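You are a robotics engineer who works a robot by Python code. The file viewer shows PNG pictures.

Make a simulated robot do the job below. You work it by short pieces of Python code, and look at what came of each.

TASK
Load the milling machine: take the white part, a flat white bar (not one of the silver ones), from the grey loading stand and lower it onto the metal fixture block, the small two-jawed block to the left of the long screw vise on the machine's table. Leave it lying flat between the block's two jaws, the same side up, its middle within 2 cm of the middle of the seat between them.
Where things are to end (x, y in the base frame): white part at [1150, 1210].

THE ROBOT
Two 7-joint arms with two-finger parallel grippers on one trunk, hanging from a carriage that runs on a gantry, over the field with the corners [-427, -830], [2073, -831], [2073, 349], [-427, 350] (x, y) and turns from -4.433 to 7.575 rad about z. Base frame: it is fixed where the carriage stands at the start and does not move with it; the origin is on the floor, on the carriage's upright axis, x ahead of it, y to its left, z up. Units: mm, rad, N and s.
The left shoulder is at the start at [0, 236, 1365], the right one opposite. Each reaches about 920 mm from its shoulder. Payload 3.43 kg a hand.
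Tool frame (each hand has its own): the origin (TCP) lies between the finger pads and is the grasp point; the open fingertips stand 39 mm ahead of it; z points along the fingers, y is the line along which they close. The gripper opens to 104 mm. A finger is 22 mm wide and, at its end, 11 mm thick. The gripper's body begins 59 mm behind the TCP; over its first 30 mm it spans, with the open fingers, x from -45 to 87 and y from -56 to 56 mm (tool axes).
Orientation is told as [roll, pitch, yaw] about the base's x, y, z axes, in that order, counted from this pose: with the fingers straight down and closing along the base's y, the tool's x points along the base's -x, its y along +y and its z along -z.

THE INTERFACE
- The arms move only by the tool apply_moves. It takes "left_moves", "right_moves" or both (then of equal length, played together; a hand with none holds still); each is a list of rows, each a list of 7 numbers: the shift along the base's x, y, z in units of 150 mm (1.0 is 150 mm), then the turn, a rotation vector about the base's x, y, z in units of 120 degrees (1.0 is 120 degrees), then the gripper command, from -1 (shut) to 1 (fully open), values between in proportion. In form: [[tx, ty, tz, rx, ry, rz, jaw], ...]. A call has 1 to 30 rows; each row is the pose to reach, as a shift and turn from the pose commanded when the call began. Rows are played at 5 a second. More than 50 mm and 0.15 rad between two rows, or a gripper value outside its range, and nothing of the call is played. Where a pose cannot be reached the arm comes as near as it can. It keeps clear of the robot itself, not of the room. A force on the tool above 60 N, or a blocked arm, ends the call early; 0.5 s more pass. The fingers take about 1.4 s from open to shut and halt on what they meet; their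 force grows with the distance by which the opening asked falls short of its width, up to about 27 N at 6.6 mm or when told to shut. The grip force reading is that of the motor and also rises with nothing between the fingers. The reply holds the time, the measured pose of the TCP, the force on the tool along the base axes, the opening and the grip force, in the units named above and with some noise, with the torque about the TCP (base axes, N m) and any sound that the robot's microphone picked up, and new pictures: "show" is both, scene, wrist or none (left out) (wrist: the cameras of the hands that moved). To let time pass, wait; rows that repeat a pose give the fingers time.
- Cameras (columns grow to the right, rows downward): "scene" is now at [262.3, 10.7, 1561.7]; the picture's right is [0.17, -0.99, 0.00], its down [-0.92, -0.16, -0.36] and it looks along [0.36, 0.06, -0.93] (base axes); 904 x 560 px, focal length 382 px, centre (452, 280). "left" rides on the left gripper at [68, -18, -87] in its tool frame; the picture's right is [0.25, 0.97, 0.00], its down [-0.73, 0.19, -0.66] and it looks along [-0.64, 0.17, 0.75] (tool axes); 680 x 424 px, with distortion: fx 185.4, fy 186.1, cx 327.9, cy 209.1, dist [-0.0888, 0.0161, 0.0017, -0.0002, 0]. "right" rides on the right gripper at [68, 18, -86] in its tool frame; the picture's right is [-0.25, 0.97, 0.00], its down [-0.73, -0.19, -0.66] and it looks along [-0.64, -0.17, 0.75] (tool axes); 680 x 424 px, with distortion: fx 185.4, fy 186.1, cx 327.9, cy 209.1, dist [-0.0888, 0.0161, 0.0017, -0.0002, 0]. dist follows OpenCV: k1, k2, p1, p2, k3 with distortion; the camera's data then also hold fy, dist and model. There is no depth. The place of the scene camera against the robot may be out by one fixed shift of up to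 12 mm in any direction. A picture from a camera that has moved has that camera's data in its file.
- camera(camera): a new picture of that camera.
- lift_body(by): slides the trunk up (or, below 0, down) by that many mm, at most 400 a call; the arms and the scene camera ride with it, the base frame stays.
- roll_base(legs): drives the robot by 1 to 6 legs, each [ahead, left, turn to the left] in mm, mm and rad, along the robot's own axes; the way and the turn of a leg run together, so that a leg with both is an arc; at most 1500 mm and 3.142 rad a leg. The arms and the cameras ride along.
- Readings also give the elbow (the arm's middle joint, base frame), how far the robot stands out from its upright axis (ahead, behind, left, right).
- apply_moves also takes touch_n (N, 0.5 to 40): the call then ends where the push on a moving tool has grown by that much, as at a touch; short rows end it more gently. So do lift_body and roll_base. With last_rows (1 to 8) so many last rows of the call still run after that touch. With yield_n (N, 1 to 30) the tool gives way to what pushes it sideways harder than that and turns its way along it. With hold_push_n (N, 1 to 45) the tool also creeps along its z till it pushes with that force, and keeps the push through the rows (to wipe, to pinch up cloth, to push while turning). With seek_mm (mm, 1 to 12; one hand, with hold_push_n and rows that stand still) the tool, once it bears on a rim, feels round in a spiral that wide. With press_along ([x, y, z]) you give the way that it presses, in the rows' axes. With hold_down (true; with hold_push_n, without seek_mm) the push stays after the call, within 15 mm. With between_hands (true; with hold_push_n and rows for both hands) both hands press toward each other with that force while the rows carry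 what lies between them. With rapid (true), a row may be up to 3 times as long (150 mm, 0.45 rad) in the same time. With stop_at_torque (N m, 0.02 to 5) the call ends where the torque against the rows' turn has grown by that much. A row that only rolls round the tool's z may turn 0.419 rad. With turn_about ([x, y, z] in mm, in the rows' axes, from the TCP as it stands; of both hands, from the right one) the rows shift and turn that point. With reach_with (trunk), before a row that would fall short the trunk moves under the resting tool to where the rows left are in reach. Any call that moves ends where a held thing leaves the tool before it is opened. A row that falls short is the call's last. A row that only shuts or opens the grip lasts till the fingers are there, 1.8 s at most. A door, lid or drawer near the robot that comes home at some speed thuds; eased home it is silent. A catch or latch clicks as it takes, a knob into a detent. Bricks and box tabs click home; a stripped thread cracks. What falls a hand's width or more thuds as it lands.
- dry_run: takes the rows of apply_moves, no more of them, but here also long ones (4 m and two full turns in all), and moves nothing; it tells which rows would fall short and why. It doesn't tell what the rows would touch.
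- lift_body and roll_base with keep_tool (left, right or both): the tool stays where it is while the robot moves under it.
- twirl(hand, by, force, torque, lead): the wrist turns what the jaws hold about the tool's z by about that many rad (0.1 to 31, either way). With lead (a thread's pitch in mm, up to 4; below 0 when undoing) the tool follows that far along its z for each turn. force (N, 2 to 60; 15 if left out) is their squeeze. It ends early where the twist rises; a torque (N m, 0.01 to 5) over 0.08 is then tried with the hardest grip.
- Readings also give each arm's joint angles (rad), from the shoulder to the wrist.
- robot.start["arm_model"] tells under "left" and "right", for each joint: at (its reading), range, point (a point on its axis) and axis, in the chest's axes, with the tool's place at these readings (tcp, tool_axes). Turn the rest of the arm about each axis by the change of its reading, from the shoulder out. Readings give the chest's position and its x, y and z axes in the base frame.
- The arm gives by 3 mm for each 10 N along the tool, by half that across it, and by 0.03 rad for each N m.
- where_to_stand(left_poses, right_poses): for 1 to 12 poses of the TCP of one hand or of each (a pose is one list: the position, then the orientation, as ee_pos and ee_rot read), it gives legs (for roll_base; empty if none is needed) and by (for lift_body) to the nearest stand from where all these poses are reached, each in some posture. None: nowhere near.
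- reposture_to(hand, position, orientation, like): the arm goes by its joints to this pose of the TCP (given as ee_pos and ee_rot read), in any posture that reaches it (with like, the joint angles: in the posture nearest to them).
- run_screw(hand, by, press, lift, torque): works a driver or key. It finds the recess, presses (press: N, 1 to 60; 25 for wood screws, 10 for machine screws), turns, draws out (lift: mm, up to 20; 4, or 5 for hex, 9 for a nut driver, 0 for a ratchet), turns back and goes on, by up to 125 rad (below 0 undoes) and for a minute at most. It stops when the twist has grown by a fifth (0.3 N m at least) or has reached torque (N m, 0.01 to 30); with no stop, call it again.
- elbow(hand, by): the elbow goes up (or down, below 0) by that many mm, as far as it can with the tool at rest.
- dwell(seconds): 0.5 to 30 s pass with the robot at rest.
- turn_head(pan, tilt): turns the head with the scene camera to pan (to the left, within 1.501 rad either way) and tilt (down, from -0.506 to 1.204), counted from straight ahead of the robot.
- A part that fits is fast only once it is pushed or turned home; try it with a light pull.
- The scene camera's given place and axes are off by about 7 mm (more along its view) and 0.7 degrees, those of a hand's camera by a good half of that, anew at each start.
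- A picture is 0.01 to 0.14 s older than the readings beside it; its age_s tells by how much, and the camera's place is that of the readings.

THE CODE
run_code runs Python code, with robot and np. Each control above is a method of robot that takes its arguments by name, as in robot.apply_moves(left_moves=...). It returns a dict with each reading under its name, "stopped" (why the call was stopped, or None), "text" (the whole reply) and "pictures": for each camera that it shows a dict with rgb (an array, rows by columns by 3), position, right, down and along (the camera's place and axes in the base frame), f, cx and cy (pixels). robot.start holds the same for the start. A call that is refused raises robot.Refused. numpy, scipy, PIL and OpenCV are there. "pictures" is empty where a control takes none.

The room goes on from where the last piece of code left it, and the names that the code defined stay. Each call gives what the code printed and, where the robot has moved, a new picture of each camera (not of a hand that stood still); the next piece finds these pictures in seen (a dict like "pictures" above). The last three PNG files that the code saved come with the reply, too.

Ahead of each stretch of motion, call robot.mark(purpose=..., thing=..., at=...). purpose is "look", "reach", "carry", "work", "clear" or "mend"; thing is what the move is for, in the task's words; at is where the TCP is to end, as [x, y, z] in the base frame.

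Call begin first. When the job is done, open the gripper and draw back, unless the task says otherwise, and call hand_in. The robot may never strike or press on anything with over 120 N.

Request:
begin()

```text
The code runs in /workdir/runs/start0.
time_s: 0.0
left_ee_pos: [361.5, 405.5, 1038.3]
left_ee_rot: [0.002, 0.0, 0.001]
left_contact_force: [0.2, -0.7, 0.4]
left_ft_torque: [-0.03, -0.01, 0.01]
left_width: 104.0
left_finger_force: 0.0
left_joint angles: [0.438, -0.476, 1.084, 1.454, 1.847, 2.861, 1.408]
left_elbow: [43.3, 256.0, 1111.1]
right_ee_pos: [328.6, 11.0, 1102.7]
right_ee_rot: [0.001, 0.001, 0.0]
right_contact_force: [0.6, -0.3, -1.1]
right_ft_torque: [0.02, 0.03, 0.01]
right_width: 104.0
right_finger_force: 0.1
right_joint angles: [-0.642, -0.614, 1.588, 1.087, 1.847, 2.861, 2.489]
right_elbow: [45.4, -199.8, 1172.8]
trunk travel left (down, up): [-379.0, 261.0]
robot x, y, heading: [-3.2, -2.9, 0.001]
stands out: [415.0, 164.0, 471.0, 377.0]
chest position: [0.1, 0.3, 1365.5]
chest axes: [[1.0, 0.0, 0.0], [0.0, 1.0, 0.0], [0.0, 0.0, 1.0]]
head pan, tilt: [0.171, 1.201]
at 0 s; pictures: scene, right, left
```

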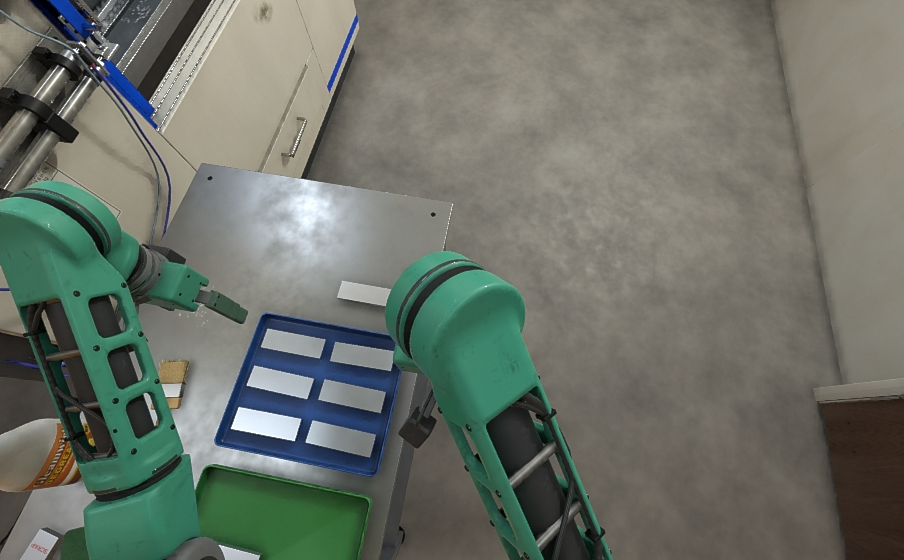

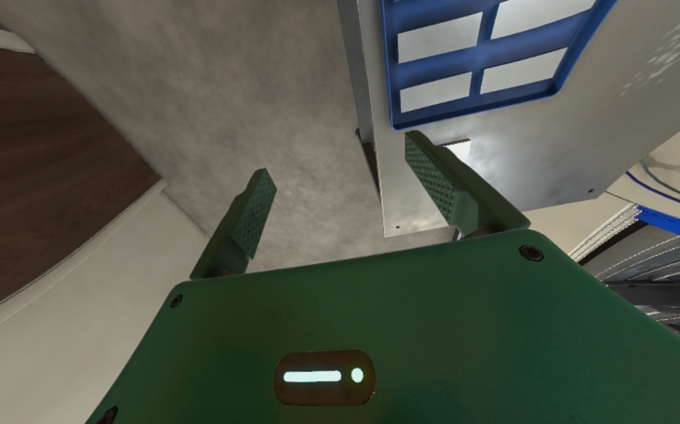

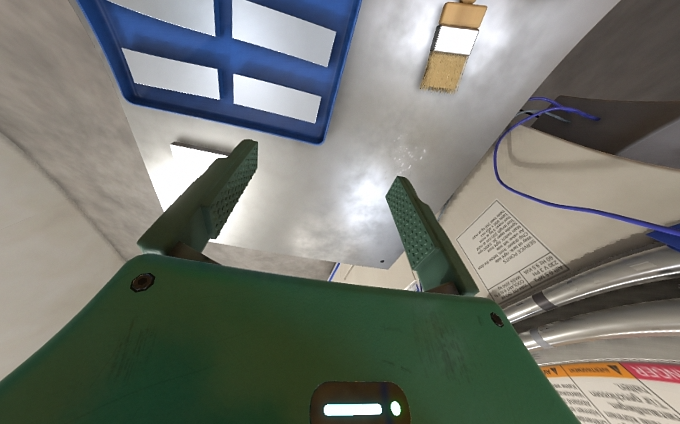

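```python
s=robot.start
for k,v in s.items():
    if k not in('pictures','text'): print(k,v)
for c,p in s['pictures'].items():
    print(c,{k:v for k,v in p.items() if k!='rgb'})
print([m for m in dir(robot) if not m.startswith('_')])
from PIL import Image
Image.fromarray(s['pictures']['scene']['rgb']).resize((1808,1120),Image.LANCZOS).save('a.png')
```

```text
stopped None
time_s 0.0
left_ee_pos [361.5, 405.5, 1038.3]
left_ee_rot [0.002, 0.0, 0.001]
left_contact_force [0.2, -0.7, 0.4]
left_ft_torque [-0.03, -0.01, 0.01]
left_width 104.0
left_finger_force 0.0
left_joint angles [0.438, -0.476, 1.084, 1.454, 1.847, 2.861, 1.408]
left_elbow [43.3, 256.0, 1111.1]
right_ee_pos [328.6, 11.0, 1102.7]
right_ee_rot [0.001, 0.001, 0.0]
right_contact_force [0.6, -0.3, -1.1]
right_ft_torque [0.02, 0.03, 0.01]
right_width 104.0
right_finger_force 0.1
right_joint angles [-0.642, -0.614, 1.588, 1.087, 1.847, 2.861, 2.489]
right_elbow [45.4, -199.8, 1172.8]
trunk travel left (down, up) [-379.0, 261.0]
robot x, y, heading [-3.2, -2.9, 0.001]
stands out [415.0, 164.0, 471.0, 377.0]
chest position [0.1, 0.3, 1365.5]
chest axes [[1.0, 0.0, 0.0], [0.0, 1.0, 0.0], [0.0, 0.0, 1.0]]
head pan, tilt [0.171, 1.201]
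arm_model {'left': {'at': [0.4386, -0.47665, 1.08333, 1.45334, 1.84743, 2.8599, 1.40848], 'range': [[-1.8675, 1.8675], [-1.15192, 2.16421], [-0.45379, 1.65806], [0.03491, 2.56563], [-2.86234, 2.86234], [-2.86234, 2.86234], [-3.00197, 3.00197]], 'point': [[0.0, 235.9, 102.8], [0.0, 235.9, 0.0], [-67.2, 204.4, -143.7], [44.2, 256.6, -255.1], [156.5, 309.3, -231.6], [361.1, 405.3, -111.2], [361.1, 405.3, -181.2]], 'axis': [[0.0, 0.0, 1.0], [0.4246, -0.9054, 0.0], [0.4246, -0.9054, 0.0], [0.4246, -0.9054, 0.0], [-0.7991, -0.3748, -0.47], [-0.8546, -0.1397, 0.5002], [0.0, 0.0004, 1.0]], 'slides': [False, False, False, False, False, False, False], 'tcp': [361.1, 405.2, -325.7], 'tool_axes': [[-1.0, 0.0001, 0.0], [0.0001, 1.0, -0.0004], [0.0, -0.0004, -1.0]]}, 'right': {'at': [-0.64193, -0.61488, 1.58773, 1.08769, 1.84708, 2.8599, 2.48901], 'range': [[-1.8675, 1.8675], [-1.15192, 2.16421], [-0.45379, 1.65806], [0.03491, 2.56563], [-2.86234, 2.86234], [-2.86234, 2.86234], [-3.00197, 3.00197]], 'point': [[0.0, -235.9, 102.8], [0.0, -235.9, 0.0], [-74.7, -291.8, -132.1], [49.3, -199.1, -192.1], [148.6, -124.9, -168.5], [329.6, 10.5, -48.0], [329.6, 10.5, -118.0]], 'axis': [[0.0, 0.0, -1.0], [0.5987, -0.801, 0.0], [0.5987, -0.801, 0.0], [0.5987, -0.801, 0.0], [0.7068, 0.5283, 0.4704], [0.5259, 0.6881, -0.4999], [0.0001, 0.0003, -1.0]], 'slides': [False, False, False, False, False, False, False], 'tcp': [329.6, 10.5, -262.5], 'tool_axes': [[-1.0, 0.0001, -0.0001], [0.0001, 1.0, 0.0003], [0.0001, 0.0003, -1.0]]}}
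scene {'position': array([ 262.3,   10.7, 1561.7]), 'right': array([ 0.1694, -0.9855,  0.    ]), 'down': array([-0.9186, -0.1579, -0.3624]), 'along': array([ 0.3571,  0.0614, -0.932 ]), 'f': 381.7, 'cx': 452.0, 'cy': 280.0, 'age_s': 0.115}
right {'position': array([ 261.9,   28. , 1188.5]), 'right': array([ 2.521e-01,  9.677e-01, -9.000e-04]), 'down': array([ 0.7308, -0.1898,  0.6557]), 'along': array([ 0.6344, -0.1659, -0.755 ]), 'f': 185.4, 'cx': 327.9, 'cy': 209.1, 'fy': 186.1, 'dist': array([-0.0888,  0.0161,  0.0017, -0.0002,  0.    ]), 'model': 'radial', 'age_s': 0.12}
left {'position': array([ 292.4,  387.1, 1126.9]), 'right': array([-2.539e-01,  9.672e-01, -9.000e-04]), 'down': array([0.7292, 0.1921, 0.6568]), 'along': array([ 0.6354,  0.1661, -0.7541]), 'f': 185.4, 'cx': 327.9, 'cy': 209.1, 'fy': 186.1, 'dist': array([-0.0888,  0.0161,  0.0017, -0.0002,  0.    ]), 'model': 'radial', 'age_s': 0.103}
['Refused', 'start']
at 0 s; pictures: a.png
```

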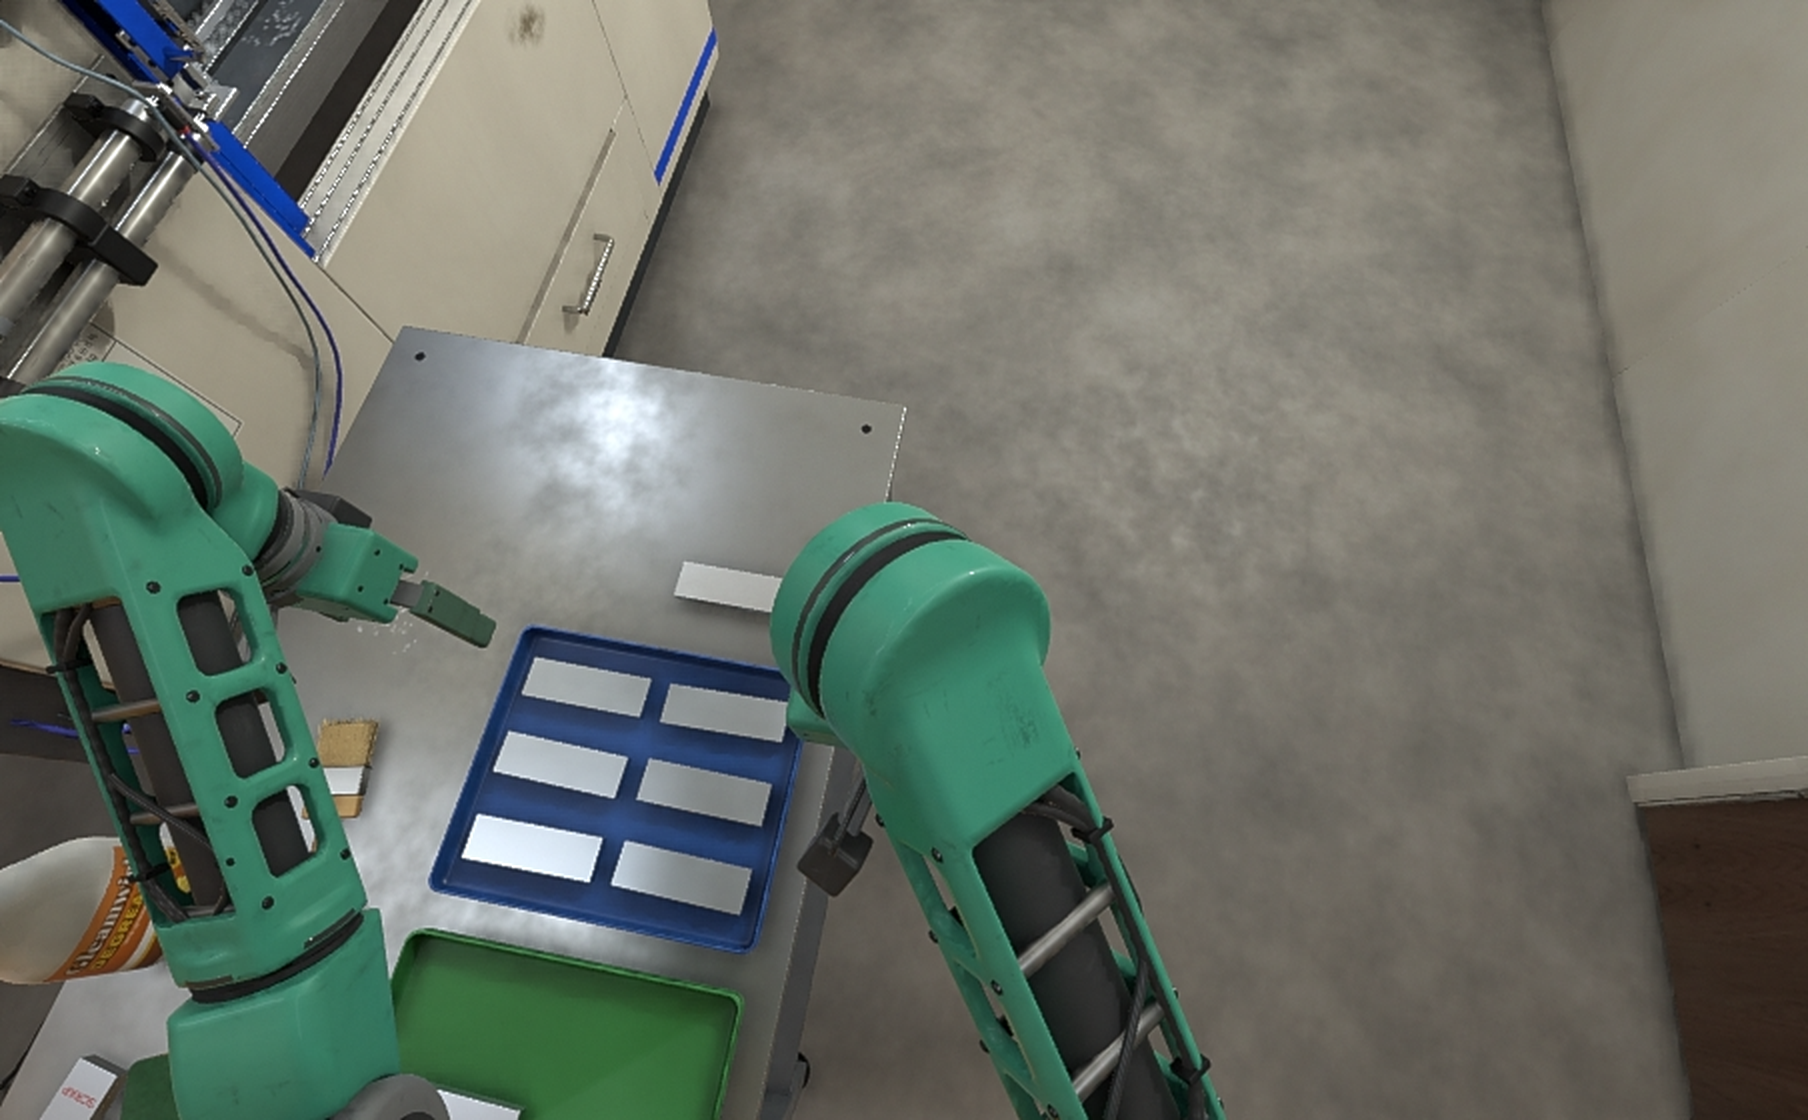

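```python
import cv2
from scipy.spatial.transform import Rotation as Rot
S0=s['pictures']
def ray(p,u,v):
    if 'dist' in p:
        K=np.array([[p['f'],0,p['cx']],[0,p['fy'],p['cy']],[0,0,1.]])
        x,y=cv2.undistortPointsIter(np.array([[[u,v]]],float),K,np.array(p['dist'],float),None,None,(3,100,1e-9))[0,0]
    else: x,y=(u-p['cx'])/p['f'],(v-p['cy'])/p['f']
    d=x*p['right']+y*p['down']+p['along']
    return np.array(p['position'],float),d/np.linalg.norm(d)
def onz(p,u,v,z):
    o,d=ray(p,u,v); return o+d*(z-o[2])/d[2]
def tri(obs):
    A=np.zeros((3,3));b=np.zeros(3);R=[]
    for p,u,v in obs:
        o,d=ray(p,u,v);M=np.eye(3)-np.outer(d,d);A+=M;b+=M@o;R.append((o,M))
    X=np.linalg.solve(A,b)
    return X.round(1),[round(float(np.linalg.norm(M@(X-o))),1) for o,M in R]
def proj(p,X):
    d=np.array(X,float)-p['position']
    x,y,z=d@p['right'],d@p['down'],d@p['along']
    x/=z;y/=z
    if 'dist' in p:
        k1,k2,p1,p2,k3=p['dist'];r=x*x+y*y;k=1+k1*r+k2*r*r
        x,y=x*k+2*p1*x*y+p2*(r+2*x*x),y*k+p1*(r+2*y*y)+2*p2*x*y
        return np.array([p['cx']+p['f']*x,p['cy']+p['fy']*y])
    return np.array([p['cx']+p['f']*x,p['cy']+p['f']*y])
def crop(p,x0,y0,x1,y1,k,name,step=20,gamma=1):
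    im=p['rgb'][y0:y1,x0:x1]
    im=(255*(im/255.)**gamma).astype(np.uint8)
    im=np.ascontiguousarray(cv2.resize(im,None,fx=k,fy=k,interpolation=cv2.INTER_CUBIC))
    for x in range((x0//step+1)*step,x1,step):
        X=int((x-x0+.5)*k);cv2.line(im,(X,0),(X,8),(255,0,0),1);cv2.putText(im,str(x),(X-12,20),0,.4,(255,0,0),1)
    for y in range((y0//step+1)*step,y1,step):
        Y=int((y-y0+.5)*k);cv2.line(im,(0,Y),(8,Y),(255,0,0),1);cv2.putText(im,str(y),(10,Y+4),0,.4,(255,0,0),1)
    Image.fromarray(im).save(name)
crop(S0['left'],130,100,290,260,6,'a.png',gamma=2)
crop(S0['right'],370,100,530,260,6,'b.png',gamma=1.5)
crop(S0['scene'],300,180,480,340,6,'c.png')
robot.mark(purpose='look',thing='metal fixture block',at=[361,405,1038])
r=robot.turn_head(pan=0.85,tilt=0.45)
print(r['text']);S1=r['pictures']['scene']
```

```text
time_s: 1.5
left_ee_pos: [361.5, 405.5, 1038.3]
left_ee_rot: [0.002, 0.0, 0.001]
left_contact_force: [0.0, 0.4, -0.1]
left_ft_torque: [0.0, 0.0, -0.02]
left_width: 104.0
left_finger_force: 0.1
left_joint angles: [0.438, -0.476, 1.084, 1.454, 1.847, 2.861, 1.408]
left_elbow: [43.3, 256.0, 1111.1]
right_ee_pos: [328.6, 11.0, 1102.7]
right_ee_rot: [0.001, 0.001, 0.0]
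right_contact_force: [-0.2, 1.2, -0.1]
right_ft_torque: [0.02, 0.03, -0.03]
right_width: 104.0
right_finger_force: 0.0
right_joint angles: [-0.642, -0.614, 1.588, 1.087, 1.847, 2.861, 2.489]
right_elbow: [45.4, -199.8, 1172.8]
trunk travel left (down, up): [-379.0, 261.0]
robot x, y, heading: [-3.2, -2.9, 0.001]
stands out: [415.0, 164.0, 471.0, 377.0]
chest position: [0.1, 0.3, 1365.5]
chest axes: [[1.0, 0.0, 0.0], [0.0, 1.0, 0.0], [0.0, 0.0, 1.0]]
head pan, tilt: [0.848, 0.45]
at 2 s; pictures: scene, a.png, b.png, c.png
```

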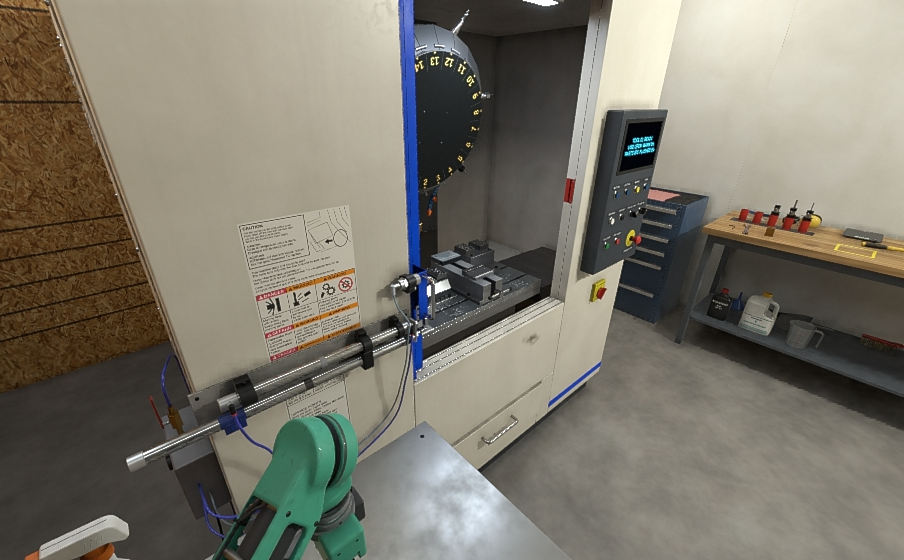

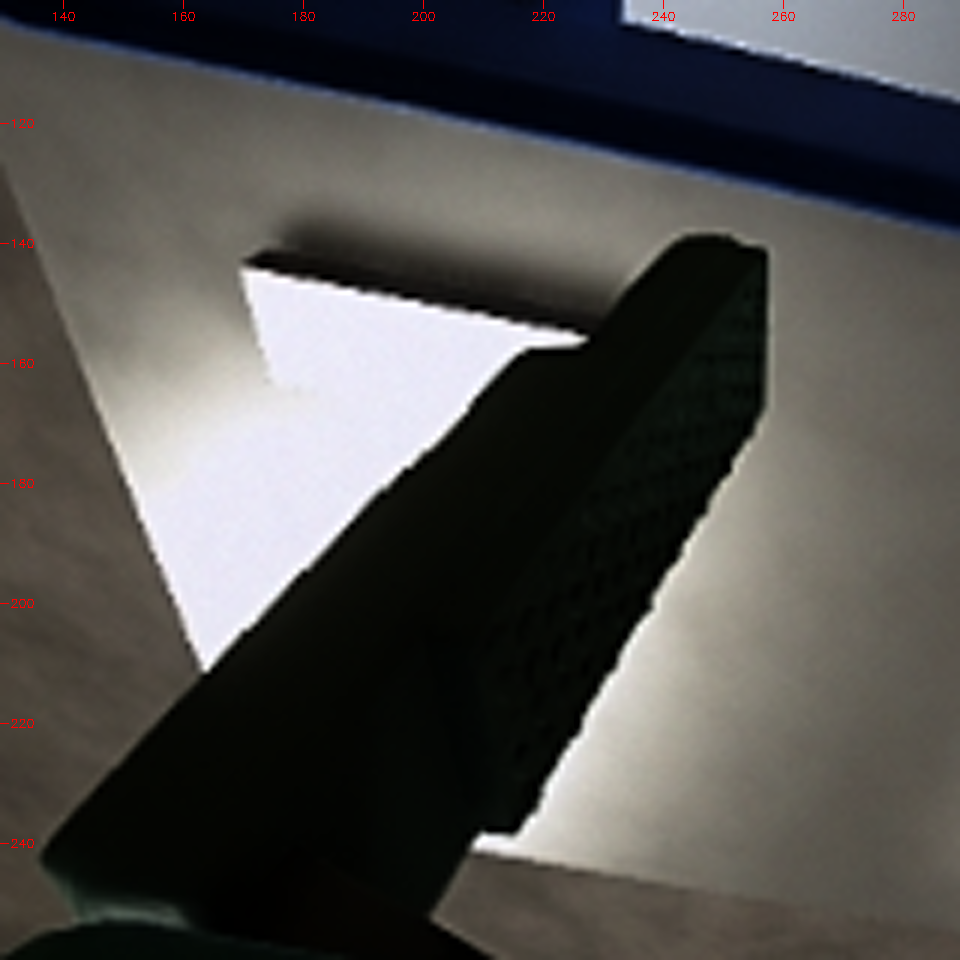

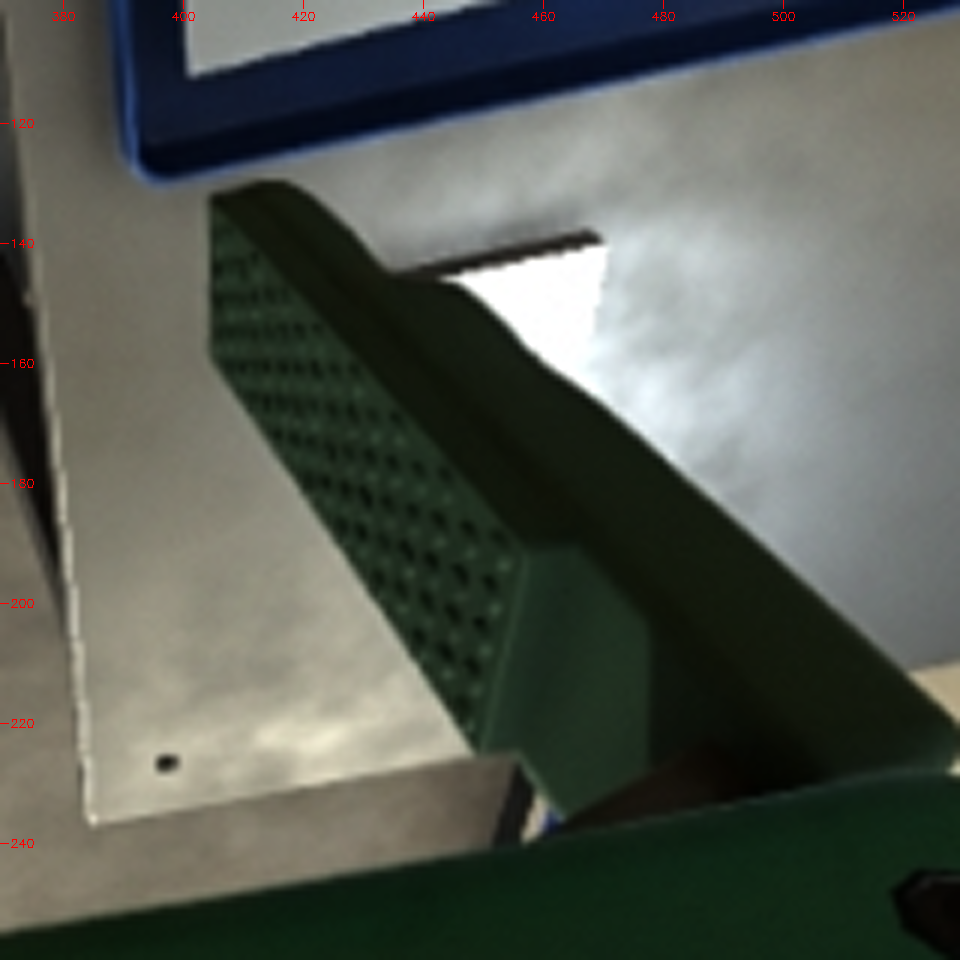

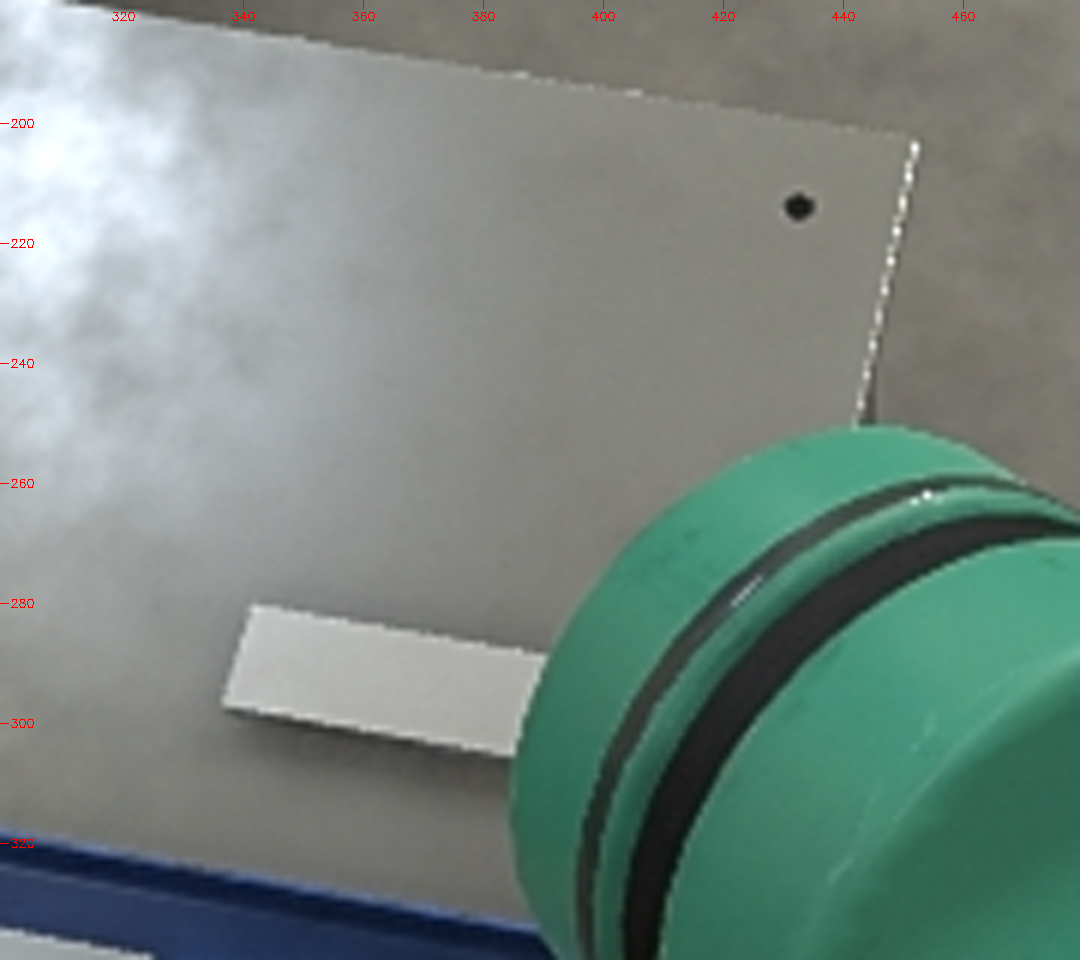

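```python
sc,L,R=S0['scene'],S0['left'],S0['right']
print('hole R',tri([(sc,432.7,213.9),(R,397.3,226.7)]))
print('hole L',tri([(sc,209.7,178),(R,591,190.5),(L,382,261),(S1,422,436)]))
print('corner',tri([(sc,452.2,203.3),(R,384.7,237.2)]))
print('bar near-left',tri([(sc,336.3,297.2),(R,470.7,140)]))
print('silver c',tri([(sc,267.5,328.5),(L,316.5,124)]))
print('silver c',tri([(sc,325,338.7),(L,233,103),(R,480,94.5)]))
print('silver c',tri([(sc,334.5,341.5),(L,219,99.5),(R,469,96.5)]))
for z in (820,830,840,850,860):
    print(z,[onz(p,u,v,z).round(0)[:2] for p,u,v in [(sc,336.3,297.2),(sc,341.3,280.2),(sc,390,288.5),(sc,384.5,305.7),(R,470.7,140),(L,169.5,143.8),(L,175,163.5),(L,227,155.5)]])
print({k:v for k,v in S1.items() if k!='rgb'})
crop(S1,380,200,580,380,6,'a.png')
for z in (850,900,950,1000,1050): print(z,proj(S1,[1150,1210,z]))
```

```text
hole R (array([704.1, 130.2, 805.5]), [1.0, 1.0])
hole L (array([696.6, 664.8, 820.9]), [8.4, 9.1, 9.0, 14.1])
corner (array([735.2,  89.8, 811.9]), [1.7, 1.7])
bar near-left (array([472.1, 294.3, 803.4]), [2.1, 2.1])
silver c (array([377.7, 391.7, 840.8]), [1.5, 1.5])
silver c (array([373.5, 272.3, 842.7]), [6.0, 2.0, 6.4])
silver c (array([372.2, 252.9, 843.4]), [5.2, 2.2, 6.0])
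820 [array([469., 287.]), array([507., 287.]), array([506., 183.]), array([468., 185.]), array([461., 284.]), array([474., 143.]), array([513., 143.]), array([473., 246.])]
830 [array([466., 283.]), array([504., 283.]), array([503., 180.]), array([465., 183.]), array([456., 277.]), array([468., 151.]), array([506., 151.]), array([468., 251.])]
840 [array([463., 279.]), array([500., 279.]), array([500., 178.]), array([462., 181.]), array([451., 270.]), array([462., 159.]), array([499., 159.]), array([462., 255.])]
850 [array([461., 276.]), array([497., 276.]), array([496., 176.]), array([460., 178.]), array([445., 263.]), array([456., 167.]), array([492., 167.]), array([456., 260.])]
860 [array([458., 272.]), array([494., 272.]), array([493., 173.]), array([457., 176.]), array([440., 256.]), array([450., 175.]), array([485., 175.]), array([450., 265.])]
{'position': array([ 272.8,   82.5, 1629.9]), 'right': array([ 0.7501, -0.6614,  0.    ]), 'down': array([-0.2877, -0.3262, -0.9005]), 'along': array([ 0.5955,  0.6754, -0.4349]), 'f': 381.7, 'cx': 452.0, 'cy': 280.0, 'age_s': 0.114}
850 [431.36579017 299.31682813]
900 [431.08558946 288.84671463]
950 [430.79767406 278.08833032]
1000 [430.50172091 267.02960372]
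1050 [430.19738867 255.65777976]
at 2 s; pictures: a.png
```

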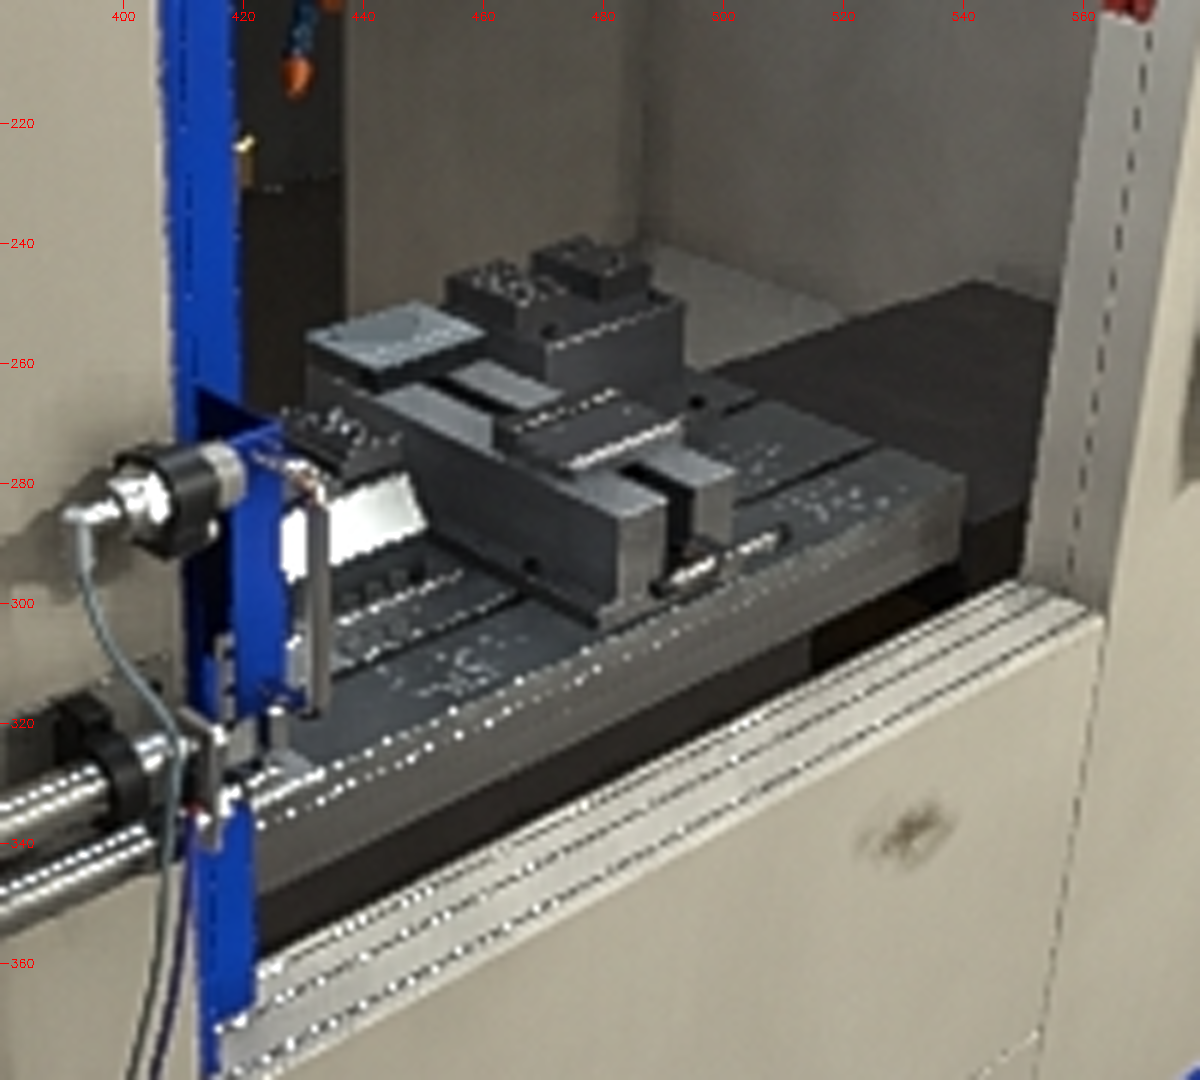

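```python
crop(sc,200,300,420,490,6,'a.png')
crop(L,90,0,370,160,5,'b.png')
crop(R,370,0,630,140,5,'c.png')
for yaw in (0,np.pi,np.pi/2,-np.pi/2):
    print(yaw,robot.where_to_stand(left_poses=[[1150,1210,960,0,0,yaw],[1150,1210,1080,0,0,yaw]])['text'])
for yaw in (np.pi/2,-np.pi/2):
    print(yaw,robot.where_to_stand(left_poses=[[487,215,855,0,0,yaw],[487,215,1000,0,0,yaw]])['text'])
def ony(p,u,v,y):
    o,d=ray(p,u,v); return o+d*(y-o[1])/d[1]
print('sill left',tri([(sc,158,131),(S1,415.5,381)]))
print('handle',tri([(sc,298,119),(S1,513,417)]),tri([(sc,283,154),(S1,483,438)]))
print('stain',tri([(sc,264,12),(S1,531,338.5)]))
print('blue',tri([(sc,329,91),(S1,549,406)]))
```

```text
0 legs: [[1125.0, 346.1, 0.0]]
by: -100.0
3.141592653589793 legs: [[1125.0, 346.1, 0.0]]
by: -100.0
1.5707963267948966 legs: [[1125.0, 346.1, 0.0]]
by: -100.0
-1.5707963267948966 legs: [[1125.0, 346.1, 0.0]]
by: -100.0
1.5707963267948966 legs: []
by: 0.0
-1.5707963267948966 legs: []
by: 0.0
sill left (array([ 931.5, 1031.1,  648.9]), [6.5, 6.5])
handle (array([1432.1,  930. ,  204.2]), [8.4, 8.4]) (array([1244.3,  948. ,  184.7]), [11.1, 11.1])
stain (array([1591.3,  978.2,  571.5]), [13.6, 13.6])
blue (array([1.822e+03, 9.653e+02, 6.000e-01]), [12.0, 12.0])
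at 2 s; pictures: scene, a.png, b.png, c.png
```

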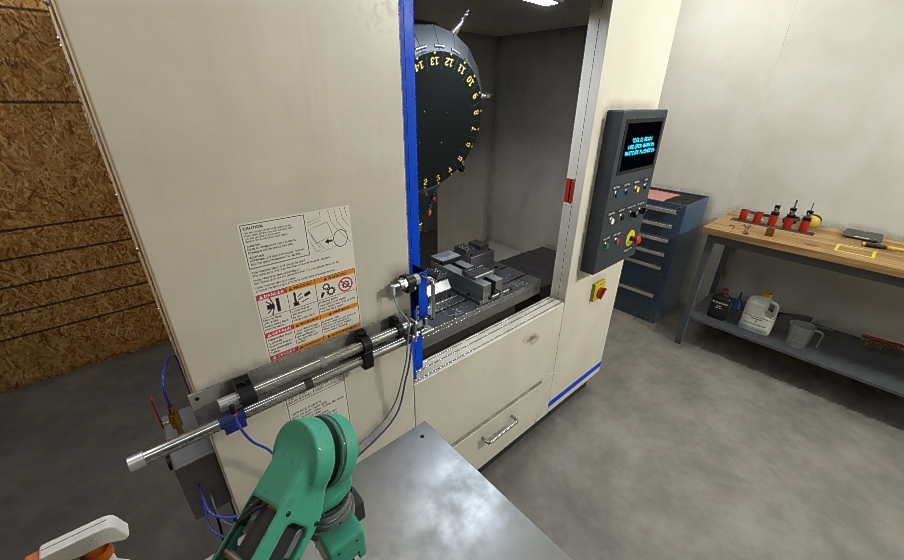

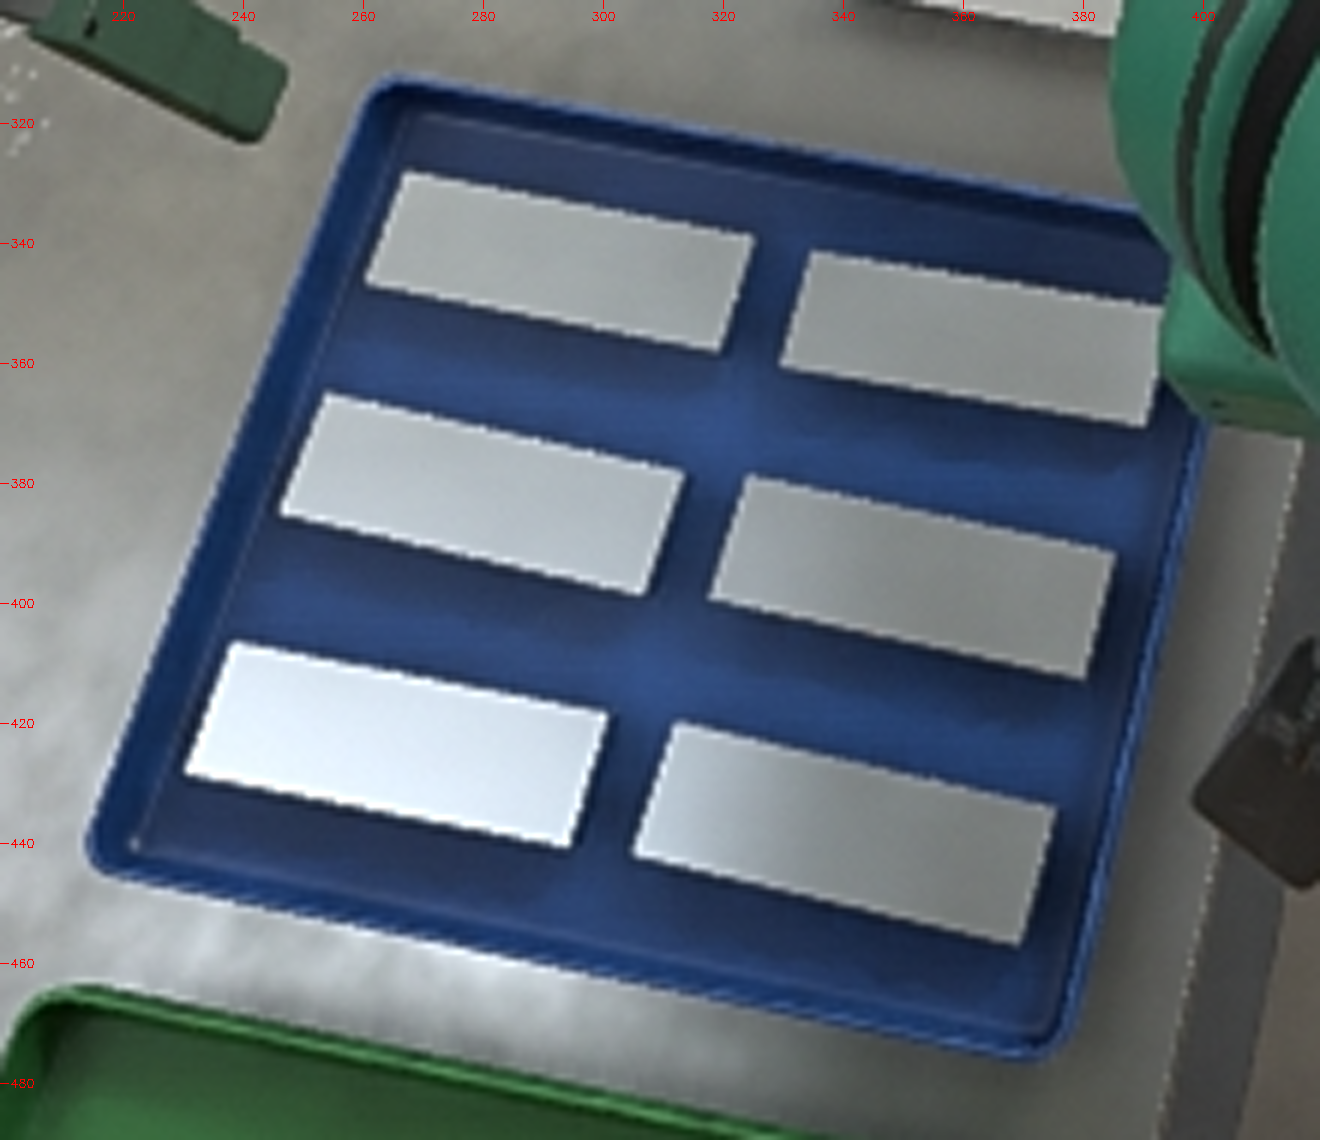

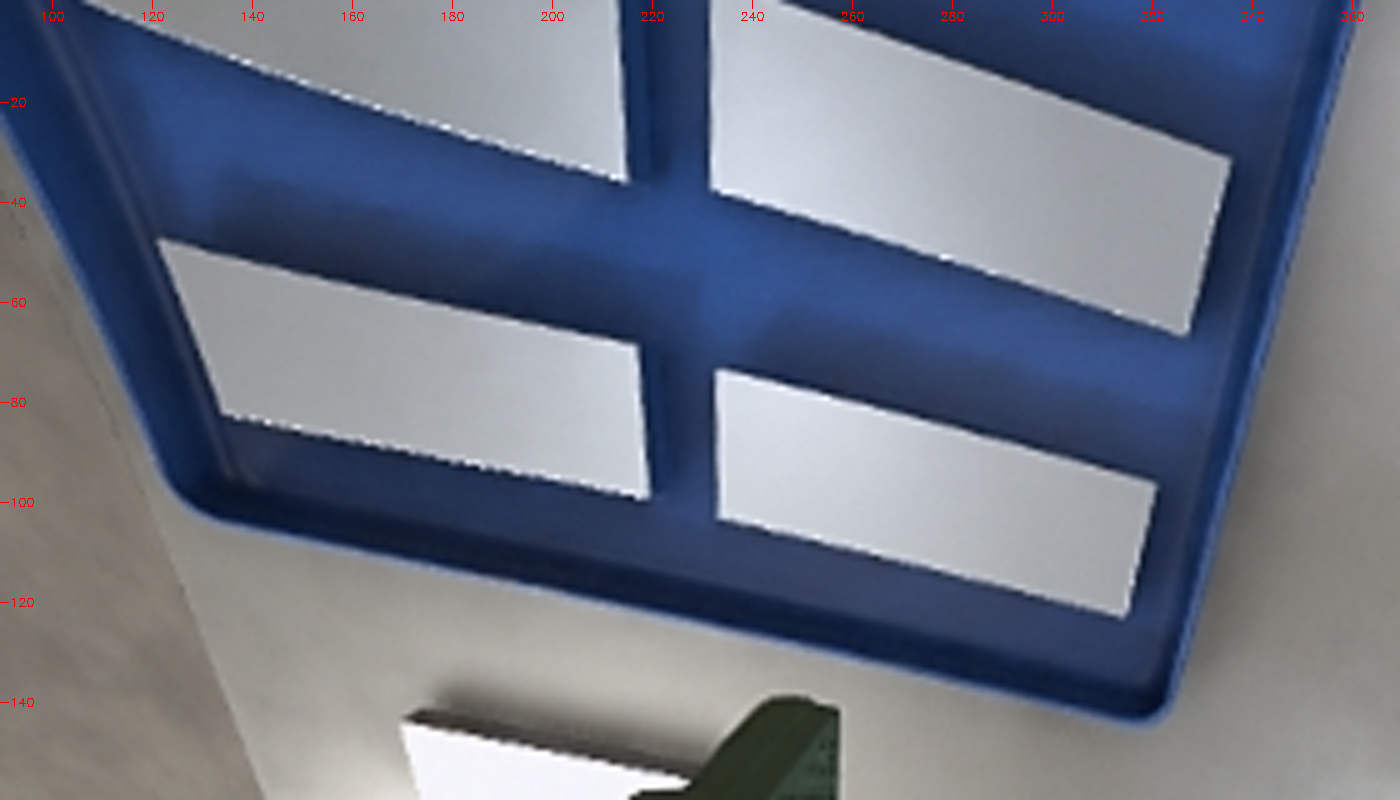

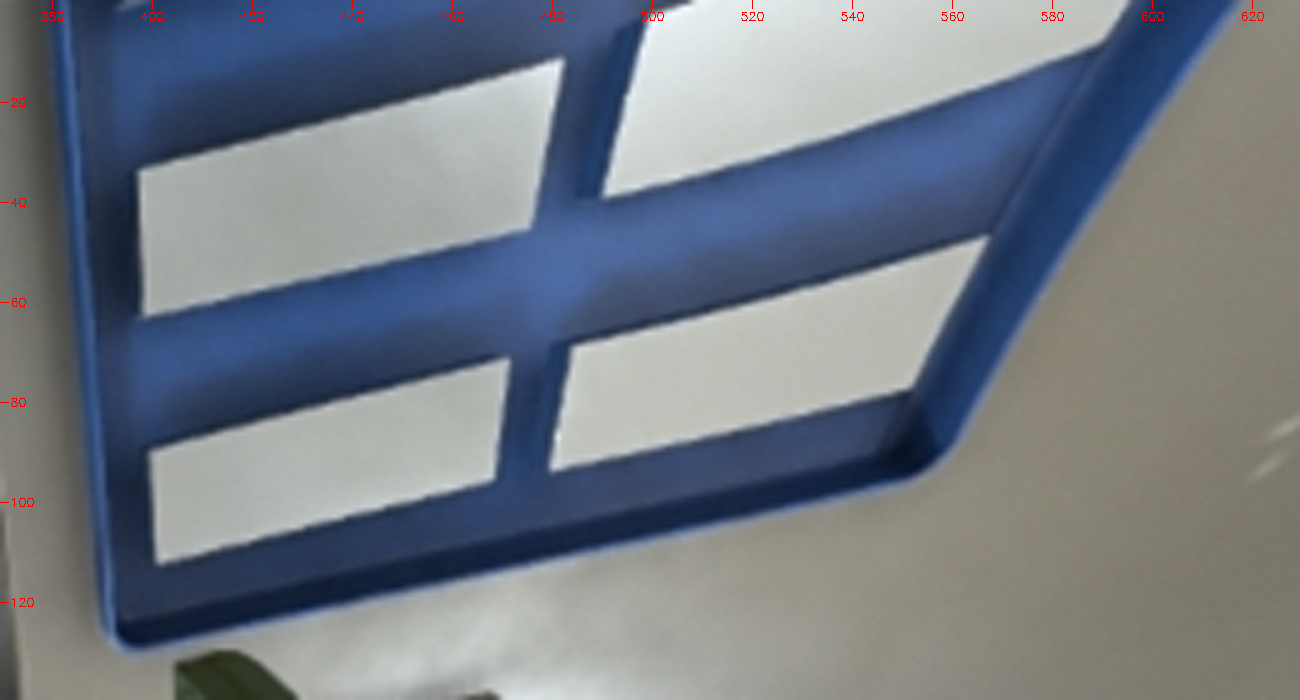

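```python
from scipy.optimize import least_squares
def cs(X,Y): return (200+X/6-.5,300+Y/6-.5)
def cl(X,Y): return (90+X/5-.5,Y/5-.5)
def cr(X,Y): return (370+X/5-.5,Y/5-.5)
OBS=[]
def add(cam,p,f,d):
    for n,xy in d.items(): OBS.append((cam,p,n,np.array(f(*xy))))
I=lambda a,b:(a,b)
add(0,sc,cs,dict(Afl=(404,171),Afr=(755,236),Anr=(720,354),Anl=(364,284),Bfl=(811,250),Bnl=(779,365),Bnr=(1146,428),Cfl=(326,392),Cfr=(686,471),Cnl=(278,514),Dfl=(747,474),Dfr=(1116,552),Dnr=(1085,680),Dnl=(708,598)))
add(1,L,cl,dict(Afl=(1126,618),Afr=(719,518),Anr=(716,368),Anl=(1157,485),Bfl=(650,499),Bnl=(638,345),Bnr=(157,238),Bfr=(222,413),Cfl=(1188,336),Cfr=(710,189),Cnl=(1231,159),Dfl=(629,183)))
add(2,R,cr,dict(Afr=(549,472),Anr=(572,346),Bfl=(495,478),Bnl=(510,356),Bnr=(149,451),Bfr=(157,566),Cfr=(603,199),Dfl=(531,228),Dfr=(143,318),Dnr=(138,171),Dnl=(564,57)))
def dark(p,u,v,w=5):
    g=p['rgb'][v-w:v+w+1,u-w:u+w+1].mean(2);m=np.clip(np.median(g)*.8-g,0,None);yy,xx=np.mgrid[-w:w+1,-w:w+1]
    return (u+(m*xx).sum()/m.sum(),v+(m*yy).sum()/m.sum())
add(0,sc,I,dict(hR=dark(sc,433,214),hL=dark(sc,210,178),wnl=(336.3,297.2)))
add(2,R,I,dict(hR=dark(R,397,227),hL=dark(R,591,190,4),wnl=(470.7,140)))
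add(1,L,I,dict(hL=dark(L,382,261,4)))
def adj(p,c):
    q=dict(p);M=np.array([p['right'],p['down'],p['along']]).T
    q['position']=p['position']+M@c[:3];M=M@Rot.from_rotvec(c[3:6]).as_matrix()
    q['right'],q['down'],q['along']=M.T;return q
def BA(extra=None):
    names=sorted({o[2] for o in OBS});X0=[]
    for n in names:
        ob=[(o[1],*o[3]) for o in OBS if o[2]==n]
        X0.append(tri(ob)[0] if len(ob)>1 else onz(*ob[0],830))
    def res(x):
        C=x[:18].reshape(3,6);P=dict(zip(names,x[18:].reshape(-1,3)));r=[]
        for c,p,n,uv in OBS: r+=list((proj(adj(p,C[c]),P[n])-uv)/.4)
        for c,k in enumerate((1,.55,.55)): r+=list(C[c]/(k*np.array([6,6,8,.008,.008,.008])))
        zs=[P[n][2] for n in names if n[0] in 'ABCD'];r+=list((np.array(zs)-np.mean(zs))/.3)
        r.append((P['hL'][2]-P['hR'][2])/.3)
        if extra: r+=list(extra(P))
        return r
    so=least_squares(res,np.r_[np.zeros(18),np.ravel(X0)],x_scale='jac')
    sd=np.sqrt(np.diag(np.linalg.pinv(so.jac.T@so.jac,rcond=1e-14)))
    print('cost',so.cost,len(so.fun))
    return so.x[:18].reshape(3,6),dict(zip(names,so.x[18:].reshape(-1,3))),dict(zip(names,sd[18:].reshape(-1,3)))
np.set_printoptions(suppress=True,precision=3,linewidth=160)
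C,P,SD=BA();print(C)
for n in P: print(n,P[n].round(1),SD[n].round(1))
z=P['wnl'][2]
for z in (z,P['Afl'][2]):
  print(z,[onz(adj(p,C[c]),u,v,z).round(1)[:2] for c,p,u,v in [(0,sc,336.3,297.2),(0,sc,341.3,280.2),(0,sc,390,288.5),(0,sc,384.5,305.7),(2,R,470.7,140),(1,L,169.5,143.8),(1,L,175,163.5),(1,L,227,155.5)]])
```

```text
cost 9.442084746007362 122
[[ 3.751  0.773 -4.502 -0.004 -0.    -0.011]
 [-0.403 -3.052  0.057  0.003  0.    -0.002]
 [ 2.707  2.258  0.187 -0.002 -0.001  0.007]]
Afl [371.4 387.3 843.3] [3.1 3.3 5. ]
Afr [371.4 270.5 843.3] [3.  2.6 5. ]
Anl [334.8 387.5 843.3] [2.9 3.3 5. ]
Anr [334.2 270.4 843.2] [2.9 2.6 5. ]
Bfl [370.  251.6 843.3] [3.  2.5 5. ]
Bfr [372.9 134.4 843.3] [3.  2.5 5. ]
Bnl [333.2 250.7 843.3] [2.8 2.5 5. ]
Bnr [335.9 133.8 843.2] [2.9 2.5 5. ]
Cfl [299.8 386.9 843.3] [2.8 3.3 5. ]
Cfr [296.9 270.  843.4] [2.8 2.5 5. ]
Cnl [262.9 387.8 843.3] [2.8 3.3 5. ]
Dfl [299.7 250.8 843.3] [2.8 2.5 5. ]
Dfr [297.9 133.7 843.3] [2.8 2.4 5. ]
Dnl [262.7 251.3 843.3] [2.7 2.5 5. ]
Dnr [260.9 134.3 843.3] [2.7 2.4 5. ]
hL [686.3 648.8 828. ] [6.4 6.5 6. ]
hR [685.7 124.8 828. ] [6.3 2.8 6. ]
wnl [457.8 275.5 837.9] [3.8 3.2 6.1]
837.940940627741 [array([457.5, 275.7]), array([494.5, 276.2]), array([495. , 174.3]), array([457.6, 176.4]), array([458.2, 275.3]), array([459.2, 157.6]), array([496.5, 157.9]), array([458.9, 254.2])]
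843.3042987292472 [array([456. , 273.8]), array([492.8, 274.2]), array([493.2, 173.1]), array([456.2, 175.2]), array([455.2, 271.6]), array([456.1, 161.9]), array([492.6, 162.2]), array([455.8, 256.7])]
at 2 s; pictures: none, as the robot has not moved
```

```python
def avg(cam,n=8):
    ps=[robot.camera(camera=cam)['pictures'][cam] for _ in range(n)]
    p=dict(ps[-1]);p['rgb']=np.mean([q['rgb'] for q in ps],0).round().astype(np.uint8)
    for k in('position','right','down','along'): p[k]=np.mean([q[k] for q in ps],0)
    return p
S1=avg('scene',6)
crop(S1,410,250,480,320,14,'a.png',step=10,gamma=.7)
A1=adj(S1,C[0])
print(proj(A1,P['hL']))
for z in (880,900,920,940,960): print(z,proj(A1,[1150,1210,z]),proj(A1,[1208,1210,z]),proj(A1,[1150,1180,z]))
print('floor line',onz(A1,480,469,0),onz(A1,600,373,0),onz(adj(sc,C[0]),307,177,0),onz(adj(sc,C[0]),355,52,0))
for y in (780,830,880):
    print(y,[ony(A1,u,v,y).round(0) for u,v in [(415.5,381),(563,303),(612,0),(582,272),(420,270)]])
```

```text
[423.971 440.067]
880 [430.402 290.947] [440.967 286.932] [434.85  293.501]
900 [430.33  286.736] [440.953 282.787] [434.801 289.25 ]
920 [430.257 282.478] [440.939 278.598] [434.752 284.952]
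940 [430.183 278.173] [440.924 274.364] [434.703 280.606]
960 [430.108 273.821] [440.91  270.084] [434.652 276.211]
floor line [1213.949  925.443    0.   ] [2311.281  918.084    0.   ] [1255.363  903.809    0.   ] [2120.548  901.89     0.   ]
780 [array([758., 780., 896.]), array([1483.,  780.,  886.]), array([1490.,  780., 1876.]), array([1590.,  780.,  990.]), array([ 785.,  780., 1235.])]
830 [array([793., 830., 844.]), array([1569.,  830.,  833.]), array([1576.,  830., 1893.]), array([1683.,  830.,  945.]), array([ 822.,  830., 1207.])]
880 [array([827., 880., 791.]), array([1655.,  880.,  780.]), array([1663.,  880., 1910.]), array([1777.,  880.,  899.]), array([ 858.,  880., 1178.])]
at 2 s; pictures: a.png
```

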